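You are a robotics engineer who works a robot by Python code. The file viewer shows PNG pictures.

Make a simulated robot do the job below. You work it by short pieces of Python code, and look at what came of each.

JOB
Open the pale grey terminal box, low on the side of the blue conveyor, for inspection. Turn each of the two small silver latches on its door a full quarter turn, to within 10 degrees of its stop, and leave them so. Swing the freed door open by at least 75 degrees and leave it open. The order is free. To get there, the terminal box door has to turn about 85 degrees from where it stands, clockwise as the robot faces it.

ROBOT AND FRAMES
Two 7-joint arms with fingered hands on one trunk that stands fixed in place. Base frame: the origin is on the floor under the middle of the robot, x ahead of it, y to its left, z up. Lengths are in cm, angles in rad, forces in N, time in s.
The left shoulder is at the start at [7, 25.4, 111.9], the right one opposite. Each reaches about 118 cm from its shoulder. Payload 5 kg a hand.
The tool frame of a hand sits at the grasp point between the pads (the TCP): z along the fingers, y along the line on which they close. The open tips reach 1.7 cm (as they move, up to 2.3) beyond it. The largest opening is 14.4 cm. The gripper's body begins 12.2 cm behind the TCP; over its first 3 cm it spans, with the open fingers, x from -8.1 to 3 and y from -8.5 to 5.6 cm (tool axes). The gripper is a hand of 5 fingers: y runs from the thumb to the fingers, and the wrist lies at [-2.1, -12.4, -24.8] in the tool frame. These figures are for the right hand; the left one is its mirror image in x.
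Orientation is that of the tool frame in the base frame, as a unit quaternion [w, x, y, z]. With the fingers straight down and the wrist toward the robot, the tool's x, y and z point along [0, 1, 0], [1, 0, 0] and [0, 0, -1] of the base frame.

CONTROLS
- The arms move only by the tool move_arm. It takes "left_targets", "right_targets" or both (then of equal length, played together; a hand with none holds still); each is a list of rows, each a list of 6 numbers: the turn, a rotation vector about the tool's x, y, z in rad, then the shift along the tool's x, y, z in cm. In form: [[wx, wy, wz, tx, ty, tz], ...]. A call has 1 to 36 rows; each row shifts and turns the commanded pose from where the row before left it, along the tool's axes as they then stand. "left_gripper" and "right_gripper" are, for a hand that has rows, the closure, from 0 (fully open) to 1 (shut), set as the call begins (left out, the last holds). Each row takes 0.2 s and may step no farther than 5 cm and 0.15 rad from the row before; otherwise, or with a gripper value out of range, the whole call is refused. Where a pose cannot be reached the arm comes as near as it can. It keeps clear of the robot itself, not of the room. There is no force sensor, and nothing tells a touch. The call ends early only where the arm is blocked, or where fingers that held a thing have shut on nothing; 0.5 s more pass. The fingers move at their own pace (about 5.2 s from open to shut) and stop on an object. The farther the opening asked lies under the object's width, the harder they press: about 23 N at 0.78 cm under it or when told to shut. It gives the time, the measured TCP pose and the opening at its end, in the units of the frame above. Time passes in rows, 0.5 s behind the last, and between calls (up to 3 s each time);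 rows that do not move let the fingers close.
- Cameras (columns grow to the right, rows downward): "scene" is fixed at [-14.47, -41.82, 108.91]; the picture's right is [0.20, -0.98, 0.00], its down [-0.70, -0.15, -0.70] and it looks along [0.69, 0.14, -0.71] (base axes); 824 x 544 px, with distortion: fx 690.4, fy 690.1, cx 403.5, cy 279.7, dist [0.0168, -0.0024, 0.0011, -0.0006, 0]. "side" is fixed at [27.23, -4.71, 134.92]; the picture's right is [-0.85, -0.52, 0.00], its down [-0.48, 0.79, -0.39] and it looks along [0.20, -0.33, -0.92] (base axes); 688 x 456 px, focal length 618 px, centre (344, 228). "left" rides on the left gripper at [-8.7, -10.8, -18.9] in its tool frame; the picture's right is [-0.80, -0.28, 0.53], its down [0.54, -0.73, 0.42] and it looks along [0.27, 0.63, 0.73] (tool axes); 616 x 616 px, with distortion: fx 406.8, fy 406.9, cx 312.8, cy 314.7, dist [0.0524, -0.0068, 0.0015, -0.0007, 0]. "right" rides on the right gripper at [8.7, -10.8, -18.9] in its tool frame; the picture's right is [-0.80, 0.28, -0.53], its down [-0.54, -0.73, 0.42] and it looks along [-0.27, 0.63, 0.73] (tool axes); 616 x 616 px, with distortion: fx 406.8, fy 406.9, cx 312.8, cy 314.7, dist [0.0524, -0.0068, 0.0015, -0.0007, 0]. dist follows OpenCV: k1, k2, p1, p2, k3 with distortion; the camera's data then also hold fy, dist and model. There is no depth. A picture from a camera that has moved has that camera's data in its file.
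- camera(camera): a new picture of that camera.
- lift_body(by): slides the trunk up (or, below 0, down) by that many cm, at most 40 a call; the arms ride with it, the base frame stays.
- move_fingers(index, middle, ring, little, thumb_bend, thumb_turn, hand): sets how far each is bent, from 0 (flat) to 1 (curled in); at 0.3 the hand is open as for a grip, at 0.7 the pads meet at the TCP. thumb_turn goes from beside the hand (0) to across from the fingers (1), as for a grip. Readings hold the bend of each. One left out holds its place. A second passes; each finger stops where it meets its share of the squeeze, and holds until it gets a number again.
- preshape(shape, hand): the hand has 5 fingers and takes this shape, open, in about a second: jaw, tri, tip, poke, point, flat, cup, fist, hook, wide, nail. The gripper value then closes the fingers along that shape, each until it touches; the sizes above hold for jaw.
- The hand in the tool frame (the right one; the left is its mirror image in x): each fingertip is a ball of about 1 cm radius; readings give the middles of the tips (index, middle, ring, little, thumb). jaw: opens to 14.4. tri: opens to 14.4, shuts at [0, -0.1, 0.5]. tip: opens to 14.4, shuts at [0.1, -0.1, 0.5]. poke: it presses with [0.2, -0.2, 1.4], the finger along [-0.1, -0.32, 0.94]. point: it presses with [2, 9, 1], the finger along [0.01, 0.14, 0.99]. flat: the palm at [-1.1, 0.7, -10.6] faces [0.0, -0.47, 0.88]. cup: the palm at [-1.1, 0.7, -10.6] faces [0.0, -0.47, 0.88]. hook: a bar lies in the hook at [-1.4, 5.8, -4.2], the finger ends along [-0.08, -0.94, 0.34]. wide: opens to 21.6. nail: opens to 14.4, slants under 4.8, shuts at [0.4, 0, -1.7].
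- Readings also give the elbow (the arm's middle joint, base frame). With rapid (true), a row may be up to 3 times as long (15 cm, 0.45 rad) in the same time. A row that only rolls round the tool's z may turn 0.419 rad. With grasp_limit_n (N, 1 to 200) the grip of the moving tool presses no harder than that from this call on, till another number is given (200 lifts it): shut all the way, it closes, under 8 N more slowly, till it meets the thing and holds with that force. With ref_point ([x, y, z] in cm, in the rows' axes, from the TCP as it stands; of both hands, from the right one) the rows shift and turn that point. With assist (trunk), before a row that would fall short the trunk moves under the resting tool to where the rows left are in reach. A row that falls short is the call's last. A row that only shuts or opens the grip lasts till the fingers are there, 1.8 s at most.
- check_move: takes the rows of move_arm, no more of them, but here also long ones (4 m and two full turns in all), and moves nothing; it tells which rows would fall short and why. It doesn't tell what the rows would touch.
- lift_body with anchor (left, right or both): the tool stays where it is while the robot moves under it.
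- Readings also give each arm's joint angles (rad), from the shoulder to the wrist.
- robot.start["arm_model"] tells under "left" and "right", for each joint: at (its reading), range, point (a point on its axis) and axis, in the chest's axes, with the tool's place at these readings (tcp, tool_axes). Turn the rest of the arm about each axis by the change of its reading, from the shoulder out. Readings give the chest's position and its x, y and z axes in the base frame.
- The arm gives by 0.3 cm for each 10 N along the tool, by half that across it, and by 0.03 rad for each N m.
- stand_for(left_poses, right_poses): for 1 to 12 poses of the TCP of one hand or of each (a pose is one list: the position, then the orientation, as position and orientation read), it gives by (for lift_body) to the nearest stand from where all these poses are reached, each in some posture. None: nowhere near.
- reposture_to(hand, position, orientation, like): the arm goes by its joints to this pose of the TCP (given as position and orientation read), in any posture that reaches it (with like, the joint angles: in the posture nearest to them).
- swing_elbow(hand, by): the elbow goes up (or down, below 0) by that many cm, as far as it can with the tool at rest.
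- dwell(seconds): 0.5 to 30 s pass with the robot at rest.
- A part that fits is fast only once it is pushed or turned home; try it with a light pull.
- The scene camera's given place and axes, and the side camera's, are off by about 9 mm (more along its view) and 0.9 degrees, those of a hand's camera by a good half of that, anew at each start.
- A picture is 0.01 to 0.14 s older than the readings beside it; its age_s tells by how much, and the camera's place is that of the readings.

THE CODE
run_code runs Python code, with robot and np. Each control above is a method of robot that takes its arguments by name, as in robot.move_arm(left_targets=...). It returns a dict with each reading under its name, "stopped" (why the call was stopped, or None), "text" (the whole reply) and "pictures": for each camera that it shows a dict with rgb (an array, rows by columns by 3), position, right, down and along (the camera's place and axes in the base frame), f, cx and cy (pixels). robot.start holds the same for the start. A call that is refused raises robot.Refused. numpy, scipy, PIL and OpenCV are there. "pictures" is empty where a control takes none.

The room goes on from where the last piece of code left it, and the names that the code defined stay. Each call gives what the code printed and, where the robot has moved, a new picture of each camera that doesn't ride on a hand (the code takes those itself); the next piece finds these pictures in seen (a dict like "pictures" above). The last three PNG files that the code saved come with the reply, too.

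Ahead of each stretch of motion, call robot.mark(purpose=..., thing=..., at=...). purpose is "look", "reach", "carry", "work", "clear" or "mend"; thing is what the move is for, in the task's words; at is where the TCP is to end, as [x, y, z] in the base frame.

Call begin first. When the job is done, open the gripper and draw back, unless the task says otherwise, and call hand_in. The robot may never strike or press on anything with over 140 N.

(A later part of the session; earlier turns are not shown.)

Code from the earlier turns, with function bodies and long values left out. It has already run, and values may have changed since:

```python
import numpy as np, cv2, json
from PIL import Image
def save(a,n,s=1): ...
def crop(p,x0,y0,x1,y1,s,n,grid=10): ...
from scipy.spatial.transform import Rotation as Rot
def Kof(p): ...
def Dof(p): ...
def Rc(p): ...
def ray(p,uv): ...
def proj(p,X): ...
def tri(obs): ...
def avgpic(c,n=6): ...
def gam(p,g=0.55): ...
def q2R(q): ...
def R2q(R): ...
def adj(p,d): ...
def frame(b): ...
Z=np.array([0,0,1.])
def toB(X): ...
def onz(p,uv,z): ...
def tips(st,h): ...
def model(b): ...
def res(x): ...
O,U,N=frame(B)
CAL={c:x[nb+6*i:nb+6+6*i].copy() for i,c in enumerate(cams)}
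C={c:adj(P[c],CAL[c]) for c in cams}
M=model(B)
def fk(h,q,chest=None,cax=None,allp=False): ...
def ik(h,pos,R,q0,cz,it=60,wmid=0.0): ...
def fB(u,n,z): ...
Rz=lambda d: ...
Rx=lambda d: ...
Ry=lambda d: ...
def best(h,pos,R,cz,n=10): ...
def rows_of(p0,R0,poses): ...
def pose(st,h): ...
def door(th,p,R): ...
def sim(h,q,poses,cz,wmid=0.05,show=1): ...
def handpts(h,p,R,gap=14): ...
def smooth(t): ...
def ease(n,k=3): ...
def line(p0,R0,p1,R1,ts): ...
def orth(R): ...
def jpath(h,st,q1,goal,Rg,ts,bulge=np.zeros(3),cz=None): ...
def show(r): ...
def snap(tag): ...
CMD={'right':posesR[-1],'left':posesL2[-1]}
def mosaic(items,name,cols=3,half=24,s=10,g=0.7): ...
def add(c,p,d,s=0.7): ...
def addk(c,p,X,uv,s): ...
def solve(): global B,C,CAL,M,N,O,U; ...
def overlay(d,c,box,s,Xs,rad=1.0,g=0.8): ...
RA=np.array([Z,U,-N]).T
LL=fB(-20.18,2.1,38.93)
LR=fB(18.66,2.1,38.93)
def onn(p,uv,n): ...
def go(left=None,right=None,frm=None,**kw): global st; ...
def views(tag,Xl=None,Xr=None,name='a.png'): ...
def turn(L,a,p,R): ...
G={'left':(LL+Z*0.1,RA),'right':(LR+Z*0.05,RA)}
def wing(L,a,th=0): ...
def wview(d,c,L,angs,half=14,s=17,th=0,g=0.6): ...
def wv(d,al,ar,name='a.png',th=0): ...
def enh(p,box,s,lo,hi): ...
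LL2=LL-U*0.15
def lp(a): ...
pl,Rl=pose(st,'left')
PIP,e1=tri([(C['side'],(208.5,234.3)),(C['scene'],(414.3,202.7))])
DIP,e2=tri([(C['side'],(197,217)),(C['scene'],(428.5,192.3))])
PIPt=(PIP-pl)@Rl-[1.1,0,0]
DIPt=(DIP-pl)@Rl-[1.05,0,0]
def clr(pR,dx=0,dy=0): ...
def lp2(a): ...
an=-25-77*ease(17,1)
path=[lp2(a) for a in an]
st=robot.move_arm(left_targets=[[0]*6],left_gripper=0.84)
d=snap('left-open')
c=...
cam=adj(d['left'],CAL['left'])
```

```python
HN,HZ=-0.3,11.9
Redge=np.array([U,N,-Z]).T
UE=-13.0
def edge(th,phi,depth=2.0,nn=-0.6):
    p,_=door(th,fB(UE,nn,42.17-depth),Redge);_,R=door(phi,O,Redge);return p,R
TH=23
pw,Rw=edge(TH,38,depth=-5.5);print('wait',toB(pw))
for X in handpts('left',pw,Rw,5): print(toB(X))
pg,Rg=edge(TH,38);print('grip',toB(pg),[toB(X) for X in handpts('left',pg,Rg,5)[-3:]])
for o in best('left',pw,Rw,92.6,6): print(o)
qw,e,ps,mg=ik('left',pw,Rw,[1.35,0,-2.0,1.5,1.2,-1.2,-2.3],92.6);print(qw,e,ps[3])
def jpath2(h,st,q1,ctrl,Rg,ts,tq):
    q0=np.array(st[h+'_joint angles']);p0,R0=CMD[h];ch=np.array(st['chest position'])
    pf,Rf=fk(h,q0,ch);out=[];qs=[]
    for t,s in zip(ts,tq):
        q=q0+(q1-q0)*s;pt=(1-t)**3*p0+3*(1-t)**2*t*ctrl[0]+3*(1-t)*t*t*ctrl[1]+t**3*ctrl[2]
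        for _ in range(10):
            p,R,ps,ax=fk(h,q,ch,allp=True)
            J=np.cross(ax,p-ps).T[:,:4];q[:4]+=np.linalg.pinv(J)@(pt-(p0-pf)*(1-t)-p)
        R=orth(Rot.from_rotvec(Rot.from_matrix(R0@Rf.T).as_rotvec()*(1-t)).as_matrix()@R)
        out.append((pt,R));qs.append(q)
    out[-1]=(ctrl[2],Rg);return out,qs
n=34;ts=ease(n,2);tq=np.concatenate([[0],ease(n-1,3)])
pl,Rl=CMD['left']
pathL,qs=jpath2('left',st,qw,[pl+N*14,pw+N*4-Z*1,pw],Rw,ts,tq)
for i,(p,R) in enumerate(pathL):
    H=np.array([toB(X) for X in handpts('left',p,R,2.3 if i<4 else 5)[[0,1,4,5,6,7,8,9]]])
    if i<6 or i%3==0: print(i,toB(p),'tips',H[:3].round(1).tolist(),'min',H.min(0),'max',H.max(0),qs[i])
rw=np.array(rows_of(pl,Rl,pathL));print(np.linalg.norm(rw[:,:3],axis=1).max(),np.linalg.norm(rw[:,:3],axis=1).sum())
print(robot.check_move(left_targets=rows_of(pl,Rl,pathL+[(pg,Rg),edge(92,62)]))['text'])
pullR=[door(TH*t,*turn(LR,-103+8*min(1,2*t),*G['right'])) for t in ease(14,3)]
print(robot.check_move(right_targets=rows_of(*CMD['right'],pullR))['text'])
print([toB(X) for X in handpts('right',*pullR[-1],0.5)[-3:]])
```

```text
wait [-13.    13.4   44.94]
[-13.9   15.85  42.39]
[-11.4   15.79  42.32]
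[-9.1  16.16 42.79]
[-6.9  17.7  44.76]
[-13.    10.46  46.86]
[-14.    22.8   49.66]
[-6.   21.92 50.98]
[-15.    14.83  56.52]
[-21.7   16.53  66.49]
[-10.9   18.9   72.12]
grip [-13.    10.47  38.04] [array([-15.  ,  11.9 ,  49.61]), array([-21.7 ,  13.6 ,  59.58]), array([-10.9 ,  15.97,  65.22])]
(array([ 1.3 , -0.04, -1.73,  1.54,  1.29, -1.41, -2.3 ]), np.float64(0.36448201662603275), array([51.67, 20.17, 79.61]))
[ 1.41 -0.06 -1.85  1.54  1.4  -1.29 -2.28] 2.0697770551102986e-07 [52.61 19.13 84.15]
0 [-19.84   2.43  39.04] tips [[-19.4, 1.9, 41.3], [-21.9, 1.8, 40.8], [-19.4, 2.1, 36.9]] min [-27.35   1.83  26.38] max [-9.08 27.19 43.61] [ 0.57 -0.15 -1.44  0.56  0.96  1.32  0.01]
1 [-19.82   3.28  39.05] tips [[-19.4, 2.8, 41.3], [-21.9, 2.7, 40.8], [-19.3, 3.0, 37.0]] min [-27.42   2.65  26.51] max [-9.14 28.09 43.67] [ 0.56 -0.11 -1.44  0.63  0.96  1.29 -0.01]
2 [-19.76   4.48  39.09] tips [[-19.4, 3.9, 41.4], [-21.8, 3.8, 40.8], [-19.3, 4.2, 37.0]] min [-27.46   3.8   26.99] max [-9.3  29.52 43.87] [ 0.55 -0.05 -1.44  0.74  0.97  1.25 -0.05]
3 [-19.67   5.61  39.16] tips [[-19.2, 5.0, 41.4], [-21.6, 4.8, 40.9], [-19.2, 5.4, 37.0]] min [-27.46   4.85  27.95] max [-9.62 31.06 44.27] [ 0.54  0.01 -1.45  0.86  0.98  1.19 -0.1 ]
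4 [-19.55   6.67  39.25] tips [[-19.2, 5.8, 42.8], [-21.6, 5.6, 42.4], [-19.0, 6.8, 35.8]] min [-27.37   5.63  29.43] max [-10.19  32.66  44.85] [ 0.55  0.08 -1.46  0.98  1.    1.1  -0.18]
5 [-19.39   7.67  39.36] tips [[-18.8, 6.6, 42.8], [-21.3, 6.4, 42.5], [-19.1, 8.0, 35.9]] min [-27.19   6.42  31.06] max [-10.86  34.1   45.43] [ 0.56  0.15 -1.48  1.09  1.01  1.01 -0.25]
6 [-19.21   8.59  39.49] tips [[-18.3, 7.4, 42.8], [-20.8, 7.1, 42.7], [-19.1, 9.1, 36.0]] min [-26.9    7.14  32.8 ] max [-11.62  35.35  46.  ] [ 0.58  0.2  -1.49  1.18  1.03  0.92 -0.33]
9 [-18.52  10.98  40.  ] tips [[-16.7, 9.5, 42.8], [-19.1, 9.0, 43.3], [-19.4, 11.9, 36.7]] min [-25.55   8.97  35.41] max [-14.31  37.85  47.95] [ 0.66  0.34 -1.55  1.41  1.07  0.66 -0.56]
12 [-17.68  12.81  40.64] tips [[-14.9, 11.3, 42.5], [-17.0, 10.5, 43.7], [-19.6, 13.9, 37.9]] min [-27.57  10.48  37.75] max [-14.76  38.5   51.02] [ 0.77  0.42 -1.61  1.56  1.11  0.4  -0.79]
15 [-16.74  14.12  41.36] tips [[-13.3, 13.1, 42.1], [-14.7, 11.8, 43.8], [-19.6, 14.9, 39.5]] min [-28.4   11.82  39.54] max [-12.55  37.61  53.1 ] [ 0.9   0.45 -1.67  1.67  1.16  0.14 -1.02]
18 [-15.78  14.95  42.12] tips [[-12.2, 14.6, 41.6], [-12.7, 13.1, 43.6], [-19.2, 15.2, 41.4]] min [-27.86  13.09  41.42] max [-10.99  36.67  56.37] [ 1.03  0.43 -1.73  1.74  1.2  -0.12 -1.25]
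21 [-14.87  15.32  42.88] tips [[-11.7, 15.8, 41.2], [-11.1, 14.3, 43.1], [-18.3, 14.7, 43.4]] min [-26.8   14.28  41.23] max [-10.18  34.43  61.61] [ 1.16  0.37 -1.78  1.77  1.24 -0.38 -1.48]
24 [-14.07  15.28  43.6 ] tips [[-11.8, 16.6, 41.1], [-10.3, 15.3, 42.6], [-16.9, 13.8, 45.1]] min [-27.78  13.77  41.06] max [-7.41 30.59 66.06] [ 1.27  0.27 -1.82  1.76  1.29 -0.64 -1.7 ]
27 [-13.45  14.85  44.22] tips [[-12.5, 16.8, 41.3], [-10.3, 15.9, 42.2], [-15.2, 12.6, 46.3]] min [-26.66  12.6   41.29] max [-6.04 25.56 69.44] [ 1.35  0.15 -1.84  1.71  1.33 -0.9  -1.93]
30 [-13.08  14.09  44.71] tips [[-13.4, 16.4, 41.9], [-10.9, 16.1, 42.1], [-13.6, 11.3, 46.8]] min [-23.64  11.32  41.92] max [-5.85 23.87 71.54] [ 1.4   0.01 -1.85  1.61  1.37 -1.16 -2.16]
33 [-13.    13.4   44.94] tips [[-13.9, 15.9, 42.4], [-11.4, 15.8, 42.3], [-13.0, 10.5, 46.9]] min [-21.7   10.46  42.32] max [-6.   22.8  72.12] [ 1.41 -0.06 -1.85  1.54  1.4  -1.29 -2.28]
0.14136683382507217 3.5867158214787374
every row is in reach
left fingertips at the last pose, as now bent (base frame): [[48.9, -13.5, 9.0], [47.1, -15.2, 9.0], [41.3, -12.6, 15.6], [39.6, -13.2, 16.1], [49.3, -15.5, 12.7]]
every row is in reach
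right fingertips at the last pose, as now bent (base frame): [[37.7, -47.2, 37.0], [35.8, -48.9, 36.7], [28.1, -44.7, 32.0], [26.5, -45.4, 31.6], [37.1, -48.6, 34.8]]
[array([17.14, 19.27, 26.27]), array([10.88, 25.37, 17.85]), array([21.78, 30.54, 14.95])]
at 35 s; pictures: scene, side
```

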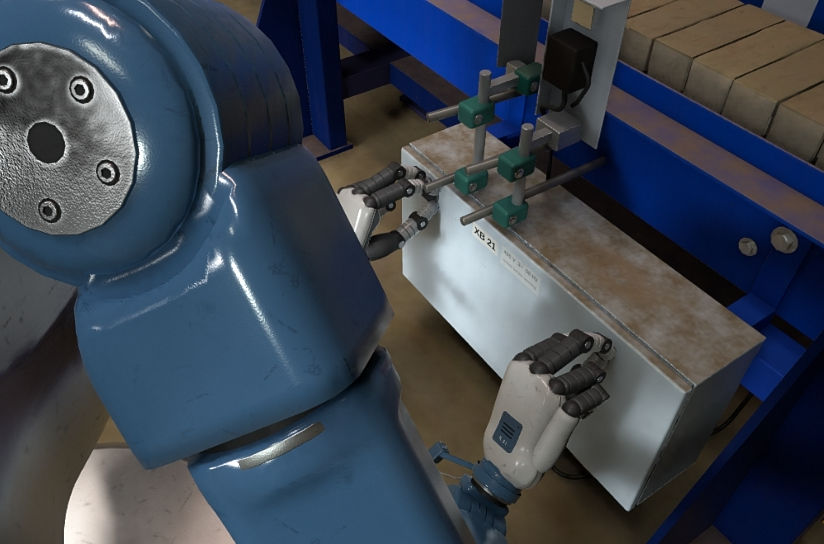

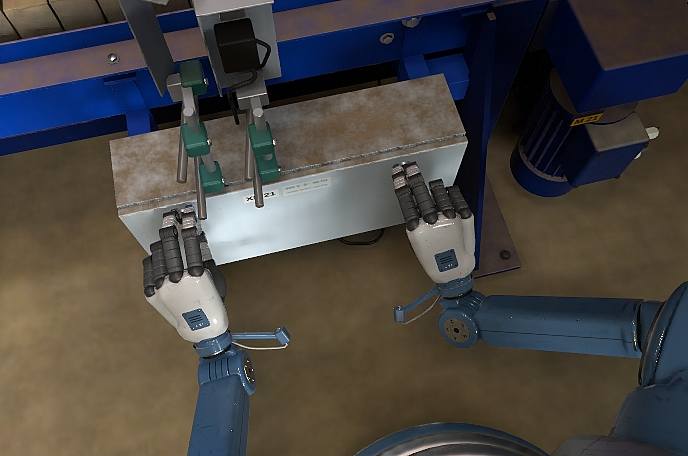

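```python
robot.mark(purpose='reach',thing='top edge of the terminal box door',at=[float(v) for v in pw])
go(left=pathL,frm='cmd',left_gripper=0.72)
d=snap('wait')
pullR=lambda th:door(th,*turn(LR,-103,*G['right']))
if st['stopped'] is None:
    robot.mark(purpose='work',thing='pull the terminal box door ajar by its latch',at=[float(v) for v in pullR(TH)[0]])
    go(right=[pullR(t) for t in(0.4,1.2,2.4,3.7,5)],frm='cmd')
    d=snap('pull5')
def dview(d,ths,name='a.png'):
    ims=[]
    for c,box in(('scene',(250,100,790,544)),('side',(60,12,600,456))):
        s=1.5;im=crop(gam(d[c],0.8),*box,s,None,grid=20);cam=adj(d[c],CAL[c])
        for th,col in zip(ths,[(0,255,0),(255,0,0),(0,128,255)]):
            q=((proj(cam,[door(th,M[k],RA)[0] for k in('doorTL','doorTR','doorBR','doorBL')])-box[:2]+.5)*s).astype(np.int32)
            cv2.polylines(im,[q],True,col,1)
        ims.append(im)
    Image.fromarray(np.hstack(ims)).save(name)
dview(d,[5]);wv(d,[-90],[-90],name='b.png',th=5)
```

```text
t 42.7 stopped None chest [0.37, -0.21, 92.65]
left box [-13.01  13.27  44.87] rot vs RA [-40.52 -40.23  83.37] gap 4.16 q [1.454, -0.068, -1.897, 1.557, 1.431, -1.236, -2.262] elb [52.61, 18.96, 86.25]
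   tips [[-1.15, 3.0, 0.53], [1.35, 2.98, 0.43], [3.61, -1.06, -7.83], [5.26, -1.13, -8.8], [-0.01, -3.08, 0.34]] [0.59, 0.59, 0.95, 0.96, 0.58, 1.0]
right box [18.36  2.09 38.82] rot vs RA [   0.5     0.34 -102.96] gap 0.28 q [-0.494, 0.548, -0.274, 1.56, 1.08, 1.504, -0.962] elb [-9.29, -49.07, 55.86]
   tips [[1.29, 1.03, 0.5], [-1.29, 0.89, 0.35], [-3.59, -0.66, -9.33], [-5.26, -0.78, -10.03], [0.12, -1.14, 0.29]] [0.69, 0.71, 1.0, 1.0, 0.68, 1.0]
t 44.0 stopped None chest [0.36, -0.21, 92.65]
left box [-13.03  13.27  44.87] rot vs RA [-40.43 -40.27  83.46] gap 4.16 q [1.454, -0.068, -1.897, 1.557, 1.428, -1.236, -2.258] elb [52.61, 18.96, 86.25]
   tips [[-1.15, 3.0, 0.53], [1.35, 2.98, 0.43], [3.61, -1.06, -7.83], [5.26, -1.13, -8.8], [-0.01, -3.08, 0.34]] [0.59, 0.59, 0.95, 0.96, 0.58, 1.0]
right box [18.33  4.3  38.49] rot vs RA [  -3.53    4.06 -103.05] gap 0.31 q [-0.476, 0.518, -0.293, 1.494, 0.995, 1.595, -0.941] elb [-9.09, -47.86, 54.79]
   tips [[1.29, 1.03, 0.5], [-1.29, 0.89, 0.35], [-3.59, -0.66, -9.33], [-5.26, -0.78, -10.03], [0.12, -1.14, 0.29]] [0.69, 0.71, 1.0, 1.0, 0.68, 1.0]
at 44 s; pictures: scene, side, a.png, b.png
```

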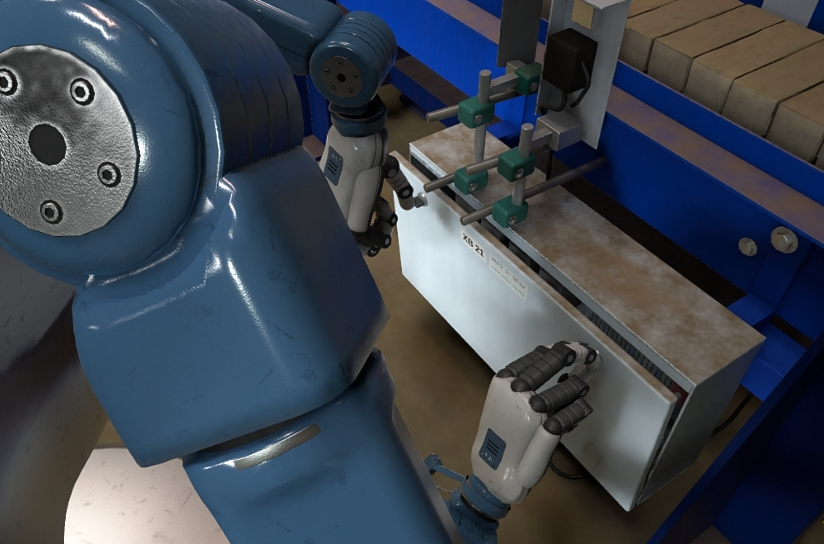

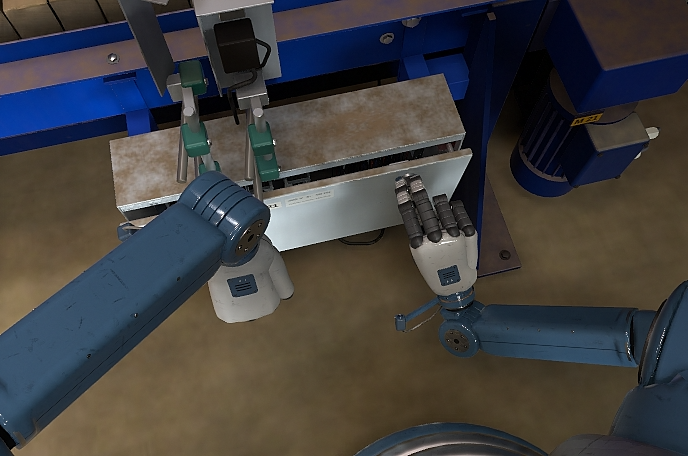

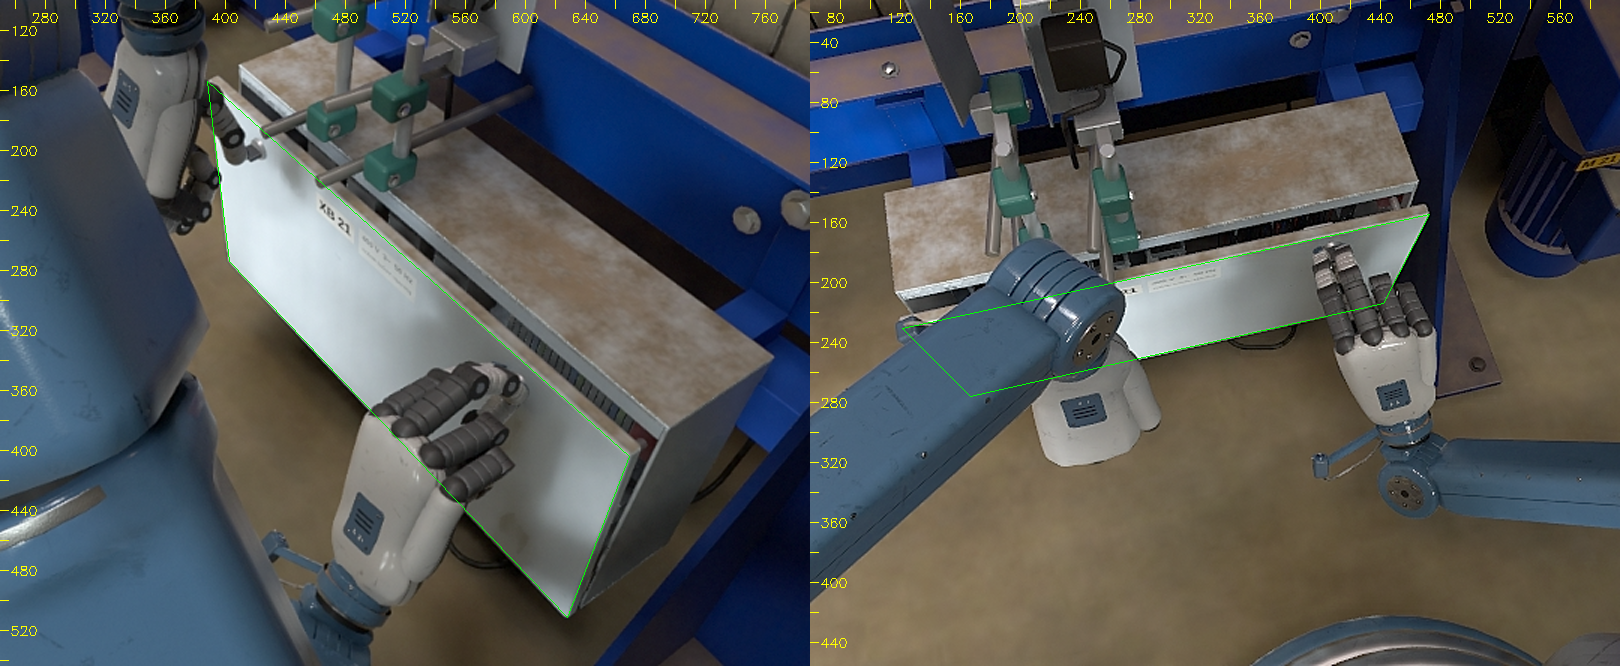

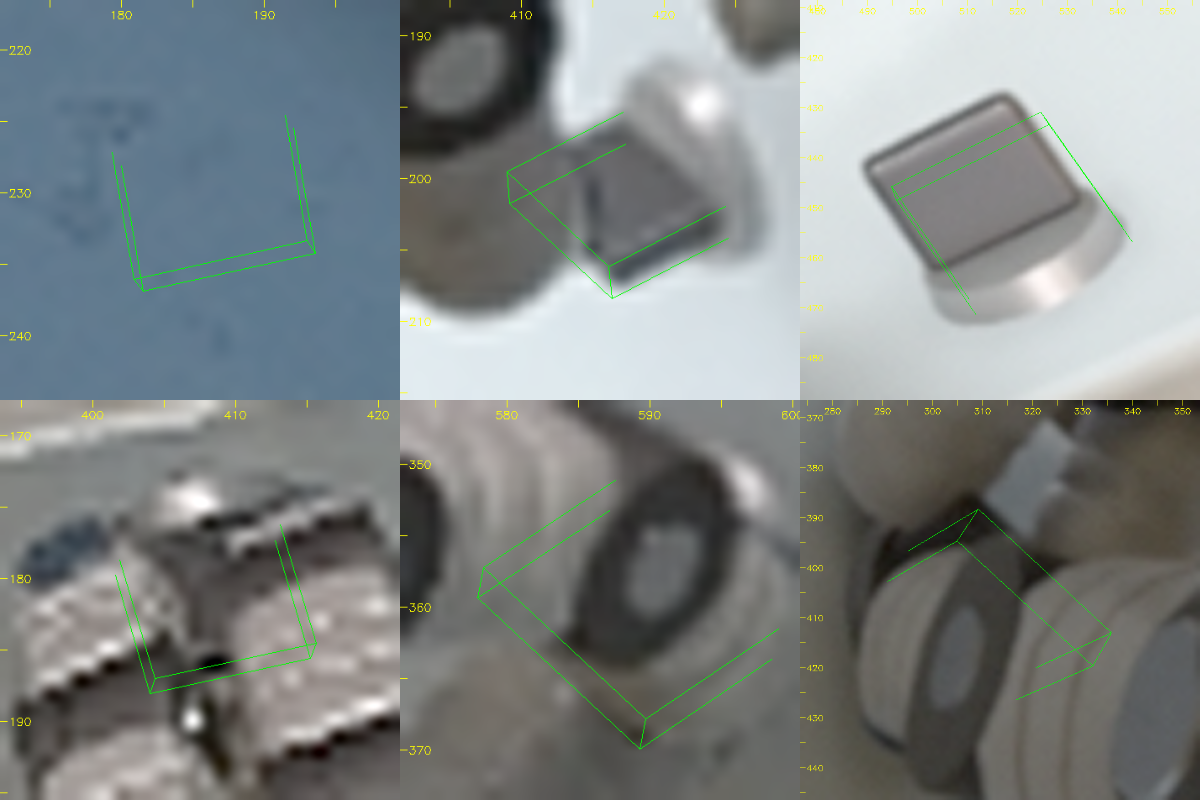

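```python
robot.mark(purpose='work',thing='pull the terminal box door ajar by its latch',at=[float(v) for v in pullR(TH)[0]])
go(right=[pullR(5+(TH-5)*t) for t in ease(11,2)],frm='cmd')
d=snap('pull23')
dview(d,[23]);wv(d,[-90],[-90],name='b.png',th=23);save(d['left']['rgb'],'left.png',1.6)
```

```text
t 46.5 stopped None chest [0.27, -0.17, 92.66]
left box [-13.03  13.26  44.85] rot vs RA [-40.37 -40.33  83.38] gap 4.16 q [1.454, -0.07, -1.897, 1.557, 1.429, -1.236, -2.258] elb [53.21, 18.92, 86.27]
   tips [[-1.15, 3.0, 0.53], [1.35, 2.98, 0.43], [3.61, -1.06, -7.83], [5.26, -1.13, -8.8], [-0.01, -3.08, 0.34]] [0.59, 0.59, 0.95, 0.96, 0.58, 1.0]
right box [18.47 12.43 35.72] rot vs RA [ -19.84   17.1  -101.46] gap 0.29 q [-0.379, 0.314, -0.201, 1.15, 0.625, 1.918, -0.808] elb [-6.53, -39.3, 49.78]
   tips [[1.29, 1.03, 0.5], [-1.26, 0.72, 0.32], [-3.59, -0.66, -9.33], [-5.26, -0.78, -10.03], [0.06, -1.18, 0.41]] [0.69, 0.71, 1.0, 1.0, 0.69, 1.0]
at 47 s; pictures: scene, side, a.png, b.png, left.png
```

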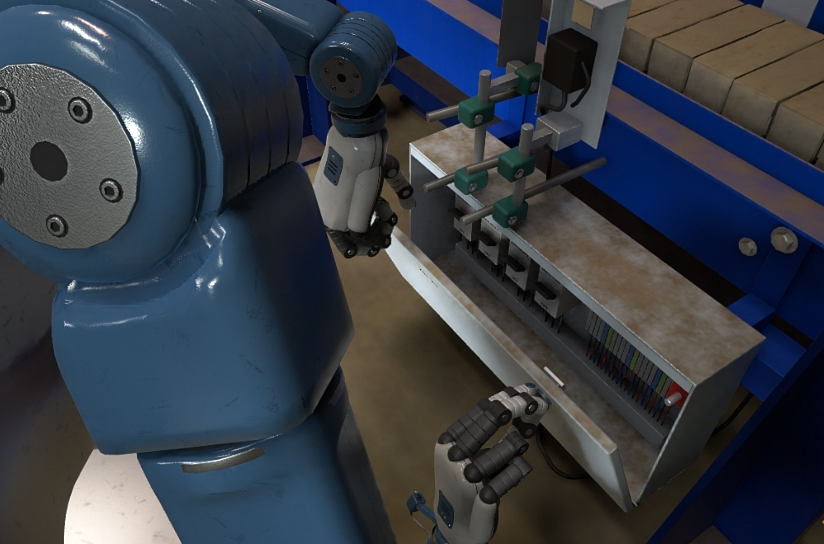

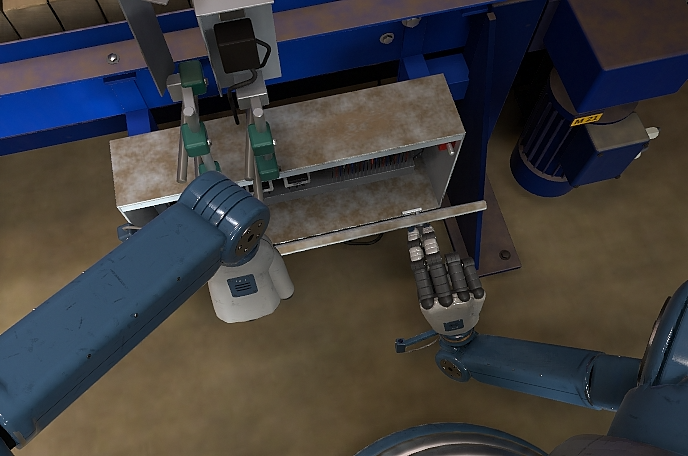

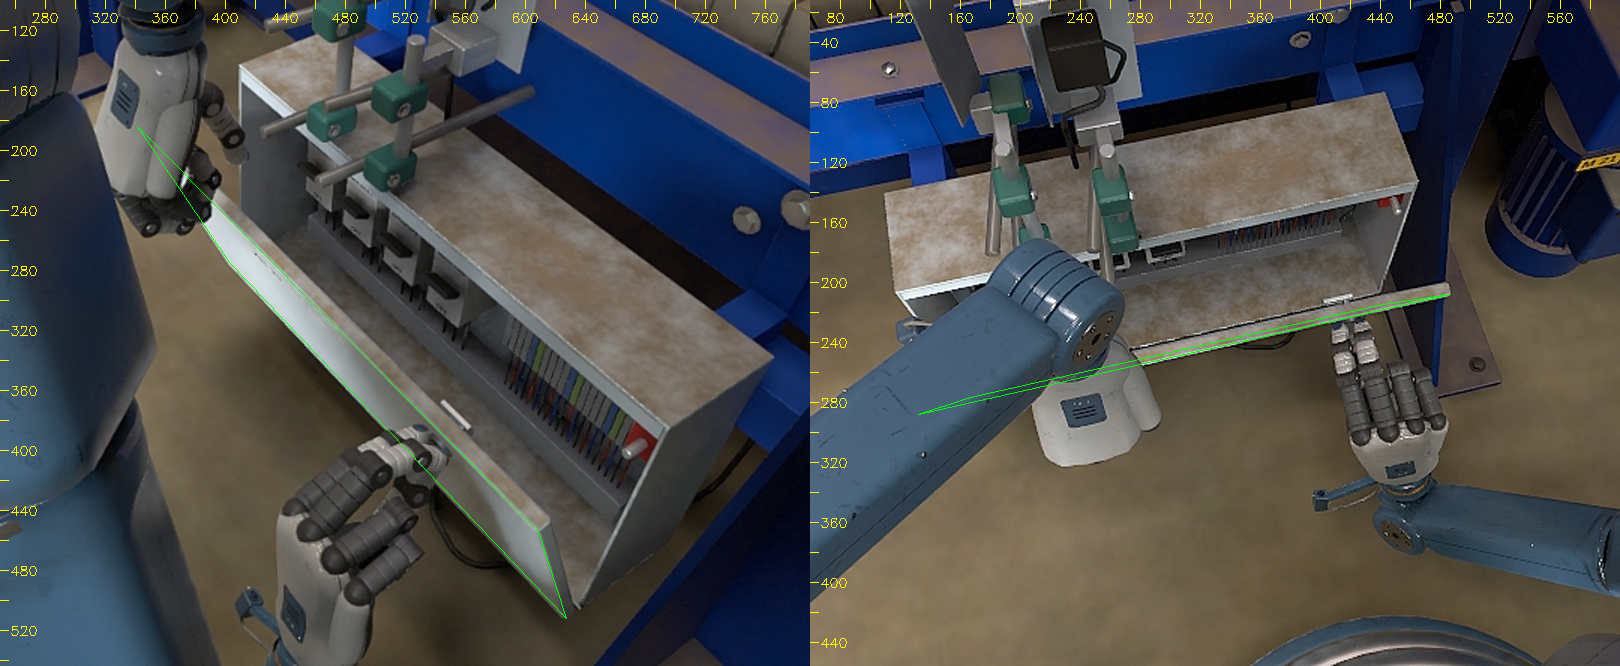

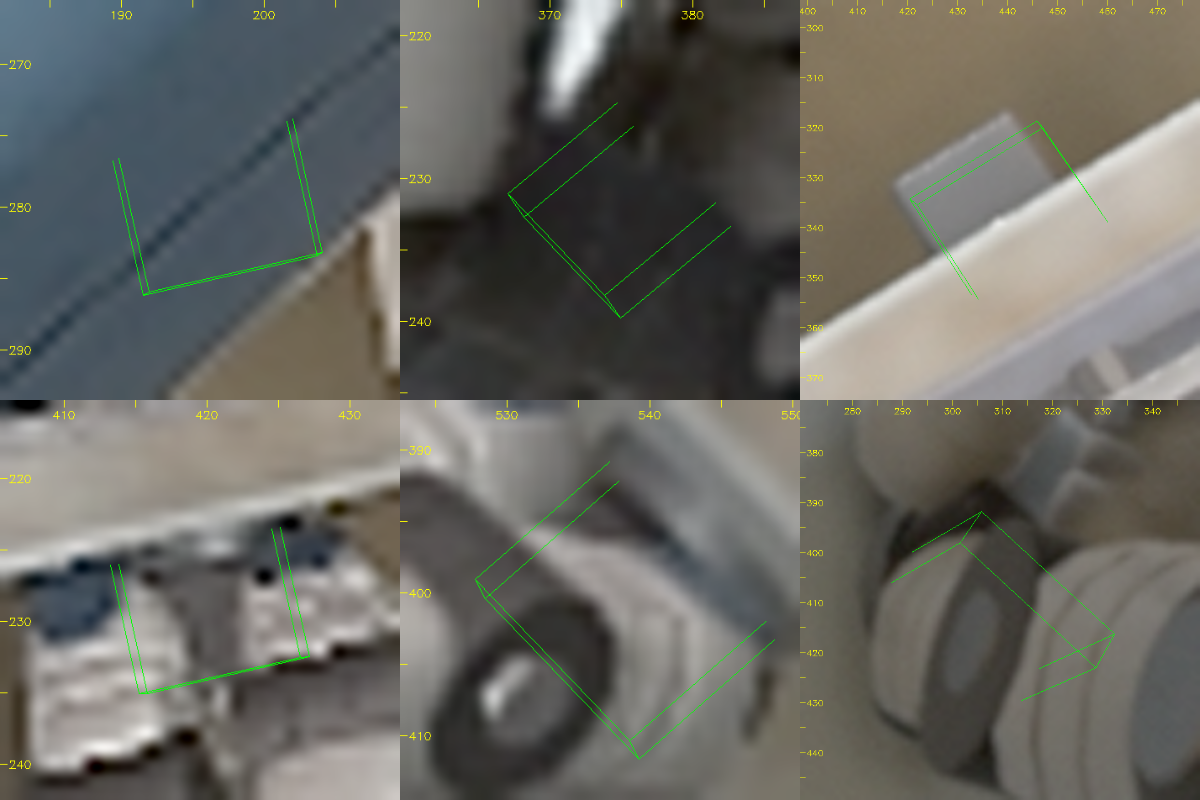

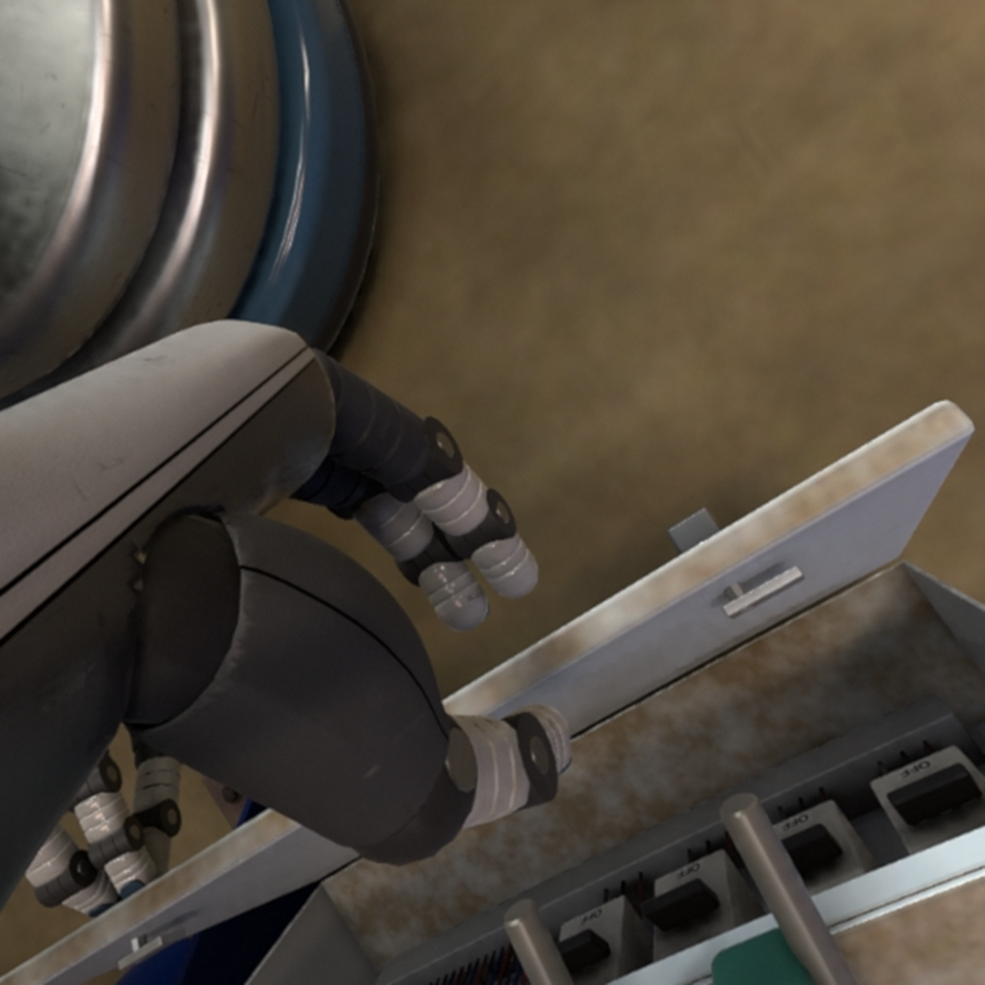

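```python
pg,Rg=edge(TH,35,depth=2.0)
robot.mark(purpose='reach',thing='top edge of the terminal box door',at=[float(v) for v in pg])
go(left=line(*CMD['left'],pg,Rg,ease(7,2)),frm='cmd')
d=snap('overedge');save(d['left']['rgb'],'left0.png',1.2)
if st['stopped'] is None:
    st=robot.move_arm(left_targets=[[0]*6],left_gripper=0.94);show(st)
d=snap('edge');save(d['left']['rgb'],'left.png',1.2);crop(gam(d['scene'],0.7),310,170,470,330,5,'a.png')
```

```text
t 48.4 stopped None chest [0.29, -0.22, 92.41]
left box [-13.02  10.27  37.96] rot vs RA [-43.18 -42.55  82.39] gap 4.16 q [1.148, -0.112, -1.67, 1.318, 1.194, -1.445, -2.452] elb [48.99, 16.68, 73.01]
   tips [[-1.15, 3.0, 0.53], [1.35, 2.98, 0.43], [3.61, -1.06, -7.83], [5.26, -1.13, -8.8], [-0.01, -3.08, 0.34]] [0.59, 0.59, 0.95, 0.96, 0.58, 1.0]
right box [18.47 12.44 35.72] rot vs RA [ -19.88   16.79 -101.41] gap 0.29 q [-0.382, 0.314, -0.199, 1.157, 0.625, 1.915, -0.81] elb [-6.48, -39.17, 49.96]
   tips [[1.29, 1.03, 0.5], [-1.26, 0.72, 0.32], [-3.59, -0.66, -9.33], [-5.26, -0.78, -10.03], [0.06, -1.18, 0.41]] [0.69, 0.71, 1.0, 1.0, 0.69, 1.0]
t 50.1 stopped None chest [0.31, -0.22, 92.41]
left box [-13.1   10.42  37.76] rot vs RA [-43.09 -42.93  82.33] gap 1.6 q [1.148, -0.113, -1.674, 1.314, 1.196, -1.447, -2.454] elb [49.17, 16.68, 73.57]
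   tips [[-1.23, 1.79, 0.49], [1.28, 1.77, 0.55], [3.46, -1.04, -8.83], [5.22, -0.89, -9.7], [0.04, -1.47, 0.22]] [0.66, 0.66, 1.0, 1.0, 0.66, 1.0]
right box [18.45 12.4  35.72] rot vs RA [ -19.88   16.79 -101.41] gap 0.28 q [-0.38, 0.314, -0.199, 1.157, 0.625, 1.915, -0.81] elb [-6.43, -39.54, 49.98]
   tips [[1.29, 1.03, 0.5], [-1.26, 0.72, 0.32], [-3.59, -0.66, -9.33], [-5.26, -0.78, -10.03], [0.06, -1.18, 0.41]] [0.69, 0.71, 1.0, 1.0, 0.69, 1.0]
at 50 s; pictures: scene, side, left0.png, left.png, a.png
```

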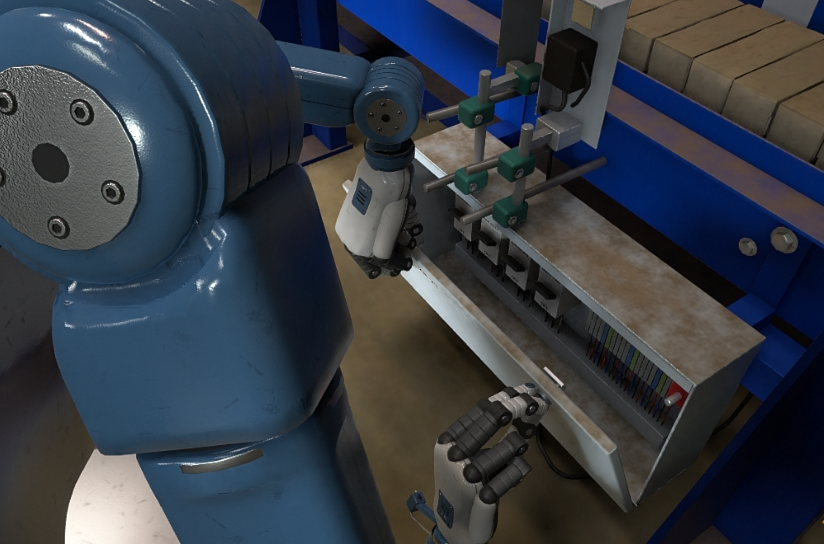

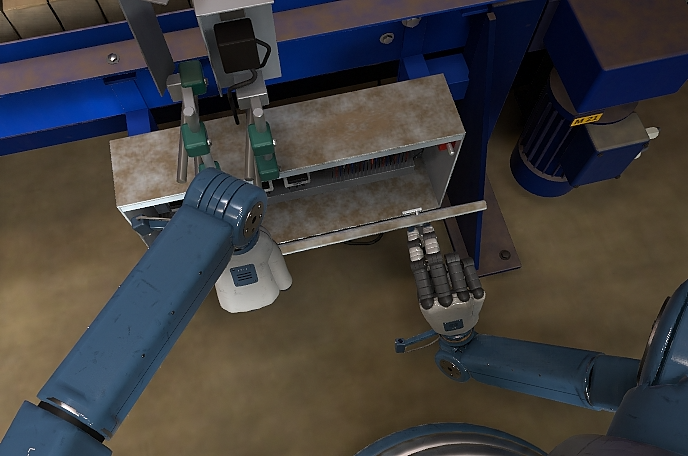

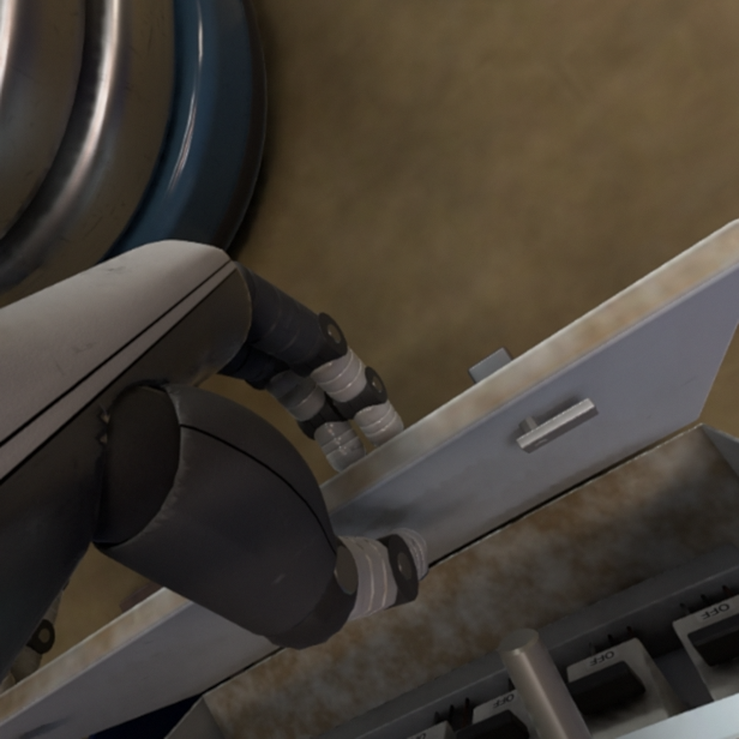

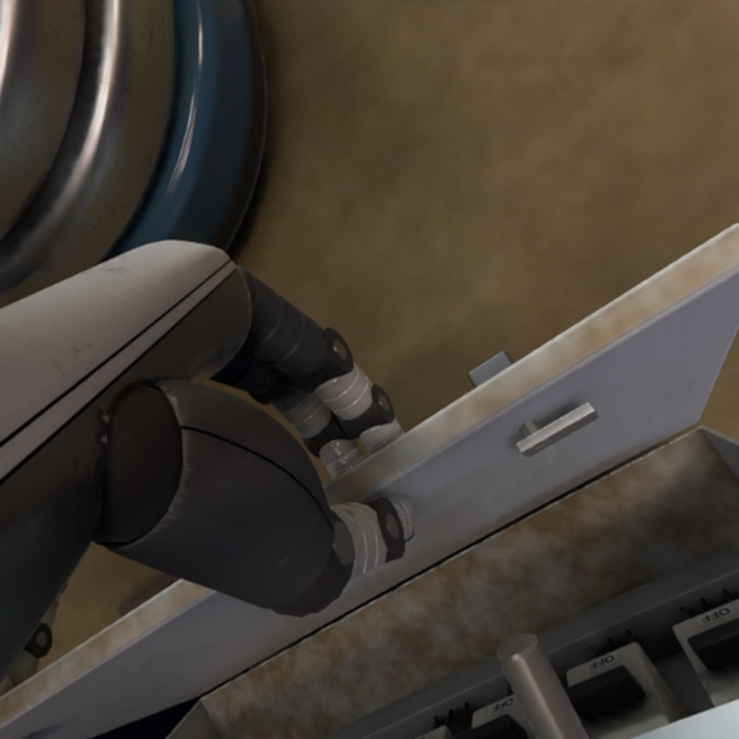

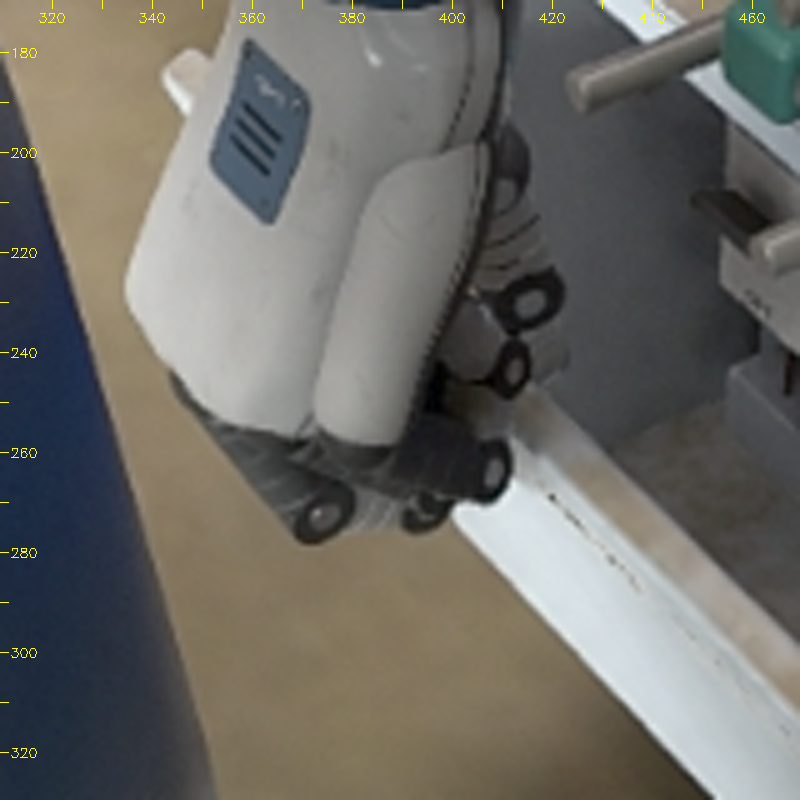

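```python
robot.mark(purpose='clear',thing='right latch',at=[float(v) for v in CMD['right'][0]])
st=robot.move_arm(right_targets=[[0]*6],right_gripper=0.82);show(st)
d=snap('right-open');d['right']=avgpic('right',3)
Image.fromarray(enh(d['right'],(270,365,350,445),10,5,130)).save('b.png')
cam=adj(d['right'],CAL['right'])
for a in(-75,-80,-85,-90,-95):
    q=proj(cam,wing(LR,a,23));v=q[7]-q[6];print(a,q[6],q[7],np.degrees(np.arctan2(v[1],v[0])))
CMD['right']=pose(st,'right');pr,Rr=CMD['right']
pe=fB(30,17,53);Re=door(-15,O,RA@Rz(-115))[1]
m=door(TH,O,np.eye(3))[1]@N
def bez(P_,t): return (1-t)**3*P_[0]+3*(1-t)**2*t*P_[1]+3*(1-t)*t*t*P_[2]+t**3*P_[3]
n=16;ts=ease(n,3);tq=np.concatenate([[0],ease(n-1,3)])
Rs=[R for _,R in line(pr,Rr,pe,Re,tq)]
outR=[(bez([pr,pr+m*9+Z*1,pe+N*3-Z*8-U*4,pe],t),R) for t,R in zip(ts,Rs)]
def polar(X):
    b=toB(X);return np.array([b[0],np.hypot(b[1]-HN,b[2]-HZ),np.degrees(np.arctan2(b[1]-HN,b[2]-HZ))])
for p,R in outR:
    H=handpts('right',p,R,2.6)[[0,1,4]];print(toB(p),[toB(door(-TH,X,RA)[0]).round(1).tolist() for X in H])
print([polar(X).round(0).tolist() for X in handpts('right',pe,Re,8)])
sim('right',st['right_joint angles'],outR,92.4,wmid=0.02,show=2)
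print(robot.check_move(right_targets=rows_of(pr,Rr,outR))['text'])
```

```text
t 51.8 stopped None chest [0.25, -0.23, 92.41]
left box [-13.11  10.43  37.78] rot vs RA [-43.06 -42.9   82.49] gap 1.52 q [1.148, -0.113, -1.674, 1.314, 1.196, -1.449, -2.454] elb [49.17, 16.68, 73.57]
   tips [[-1.17, 1.88, 0.62], [1.26, 1.83, 0.7], [3.48, -0.69, -9.23], [5.24, -0.85, -10.1], [0.04, -1.47, 0.22]] [0.65, 0.66, 1.0, 1.0, 0.66, 1.0]
right box [18.88 12.58 35.83] rot vs RA [ -20.22   16.59 -101.43] gap 2.69 q [-0.386, 0.316, -0.195, 1.161, 0.63, 1.916, -0.812] elb [-6.53, -39.32, 49.82]
   tips [[1.14, 2.37, 0.48], [-1.14, 2.27, 0.48], [-3.5, -0.99, -7.98], [-5.14, -1.12, -9.0], [-0.02, -2.63, 0.49]] [0.63, 0.63, 0.95, 0.97, 0.63, 1.0]
-75 [303.04 382.55] [324.28 413.44] 55.4892362988475
-80 [301.81 383.11] [325.01 412.17] 51.4046350236059
-85 [300.64 383.81] [325.62 410.83] 47.244494141764
-90 [299.53 384.63] [326.12 409.41] 42.98735016506621
-95 [298.51 385.57] [326.5  407.93] 38.612035292055225
[18.88 13.04 35.7 ] [[17.5, 2.2, 41.1], [19.9, 2.1, 41.6], [19.4, 2.4, 36.8]]
[18.95 13.92 35.53] [[17.5, 3.0, 41.2], [20.0, 2.9, 41.8], [19.5, 3.3, 37.0]]
[19.15 15.09 35.5 ] [[17.7, 4.1, 41.6], [20.2, 3.9, 42.2], [19.7, 4.4, 37.4]]
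[19.59 16.39 35.83] [[18.1, 5.1, 42.4], [20.6, 4.9, 43.0], [20.2, 5.6, 38.2]]
[20.23 17.42 36.54] [[18.7, 5.6, 43.4], [21.1, 5.4, 44.0], [20.8, 6.4, 39.3]]
[21.01 18.18 37.58] [[19.5, 5.8, 44.6], [21.9, 5.6, 45.2], [21.7, 6.8, 40.5]]
[21.93 18.71 38.91] [[20.4, 5.7, 45.9], [22.8, 5.4, 46.6], [22.6, 6.9, 42.0]]
[22.94 19.02 40.47] [[21.3, 5.3, 47.4], [23.7, 4.9, 48.1], [23.7, 6.7, 43.6]]
[24.02 19.13 42.22] [[22.4, 4.6, 49.0], [24.8, 4.2, 49.7], [24.8, 6.2, 45.3]]
[25.15 19.06 44.11] [[23.5, 3.8, 50.6], [25.8, 3.3, 51.3], [25.9, 5.5, 47.0]]
[26.29 18.82 46.09] [[24.6, 2.7, 52.2], [26.9, 2.2, 53.0], [27.1, 4.6, 48.8]]
[27.42 18.44 48.1 ] [[25.7, 1.5, 53.8], [28.0, 0.9, 54.6], [28.3, 3.6, 50.6]]
[28.51 17.94 50.11] [[26.8, 0.2, 55.4], [29.0, -0.5, 56.2], [29.4, 2.5, 52.3]]
[29.28 17.5  51.58] [[27.5, -0.8, 56.5], [29.8, -1.5, 57.3], [30.2, 1.6, 53.5]]
[29.77 17.17 52.53] [[28.0, -1.5, 57.2], [30.3, -2.2, 58.0], [30.7, 0.9, 54.3]]
[30. 17. 53.] [[28.2, -1.9, 57.5], [30.5, -2.6, 58.3], [31.0, 0.6, 54.7]]
[[27.0, 48.0, 19.0], [29.0, 48.0, 18.0], [31.0, 50.0, 18.0], [33.0, 52.0, 20.0], [32.0, 41.0, 26.0], [27.0, 54.0, 28.0], [35.0, 55.0, 27.0], [31.0, 47.0, 37.0], [27.0, 51.0, 50.0], [37.0, 58.0, 50.0]]
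1 [18.95 13.92 35.53] [-0.41  0.29 -0.17  1.18  0.6   1.9  -0.8 ] 0.0 0.11 elb [ -7.88 -38.15  49.76] wr [ 18.61 -37.53  15.46]
3 [19.59 16.39 35.83] [-0.5   0.27 -0.15  1.28  0.59  1.82 -0.83] 0.0 0.18 elb [-11.8  -37.32  51.08] wr [ 15.18 -35.57  17.2 ]
5 [21.01 18.18 37.58] [-0.64  0.27 -0.13  1.46  0.62  1.69 -0.87] 0.0 0.32 elb [-17.24 -37.47  54.04] wr [ 11.16 -34.34  21.45]
7 [22.94 19.02 40.47] [-0.78  0.29 -0.09  1.66  0.67  1.54 -0.91] 0.0 0.37 elb [-22.31 -38.3   58.04] wr [  7.73 -34.27  27.05]
9 [25.15 19.06 44.11] [-0.93  0.31 -0.04  1.85  0.74  1.39 -0.95] 0.0 0.22 elb [-26.7  -39.5   62.86] wr [  4.95 -35.11  33.58]
11 [27.42 18.44 48.1 ] [-1.07  0.33  0.03  2.04  0.84  1.25 -0.99] 0.0 0.08 elb [-30.29 -40.61  68.18] wr [  2.9 -36.6  40.6]
13 [29.28 17.5  51.58] [-1.15  0.32  0.13  2.19  0.93  1.1  -1.02] 2.87 0.0 elb [-32.15 -40.53  71.25] wr [  3.48 -38.23  46.67]
15 [30. 17. 53.] [-1.15  0.24  0.22  2.25  0.91  0.97 -0.97] 5.16 0.0 elb [-33.09 -37.23  70.89] wr [  4.42 -38.98  49.23]
right hand would fall short: row 7 (row 7: the arm would meet the robot's body; short by 0.6 cm and 0.017 rad; another posture of the arm reaches the last pose; with assist the robot looks for a place from which the rows are in reach)
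right fingertips at the last pose, as now bent (base frame): [[27.7, -52.0, 54.4], [26.3, -53.7, 55.3], [17.8, -50.0, 55.6], [16.0, -50.5, 56.5], [24.8, -53.5, 50.6]]
at 52 s; pictures: scene, side, b.png
```

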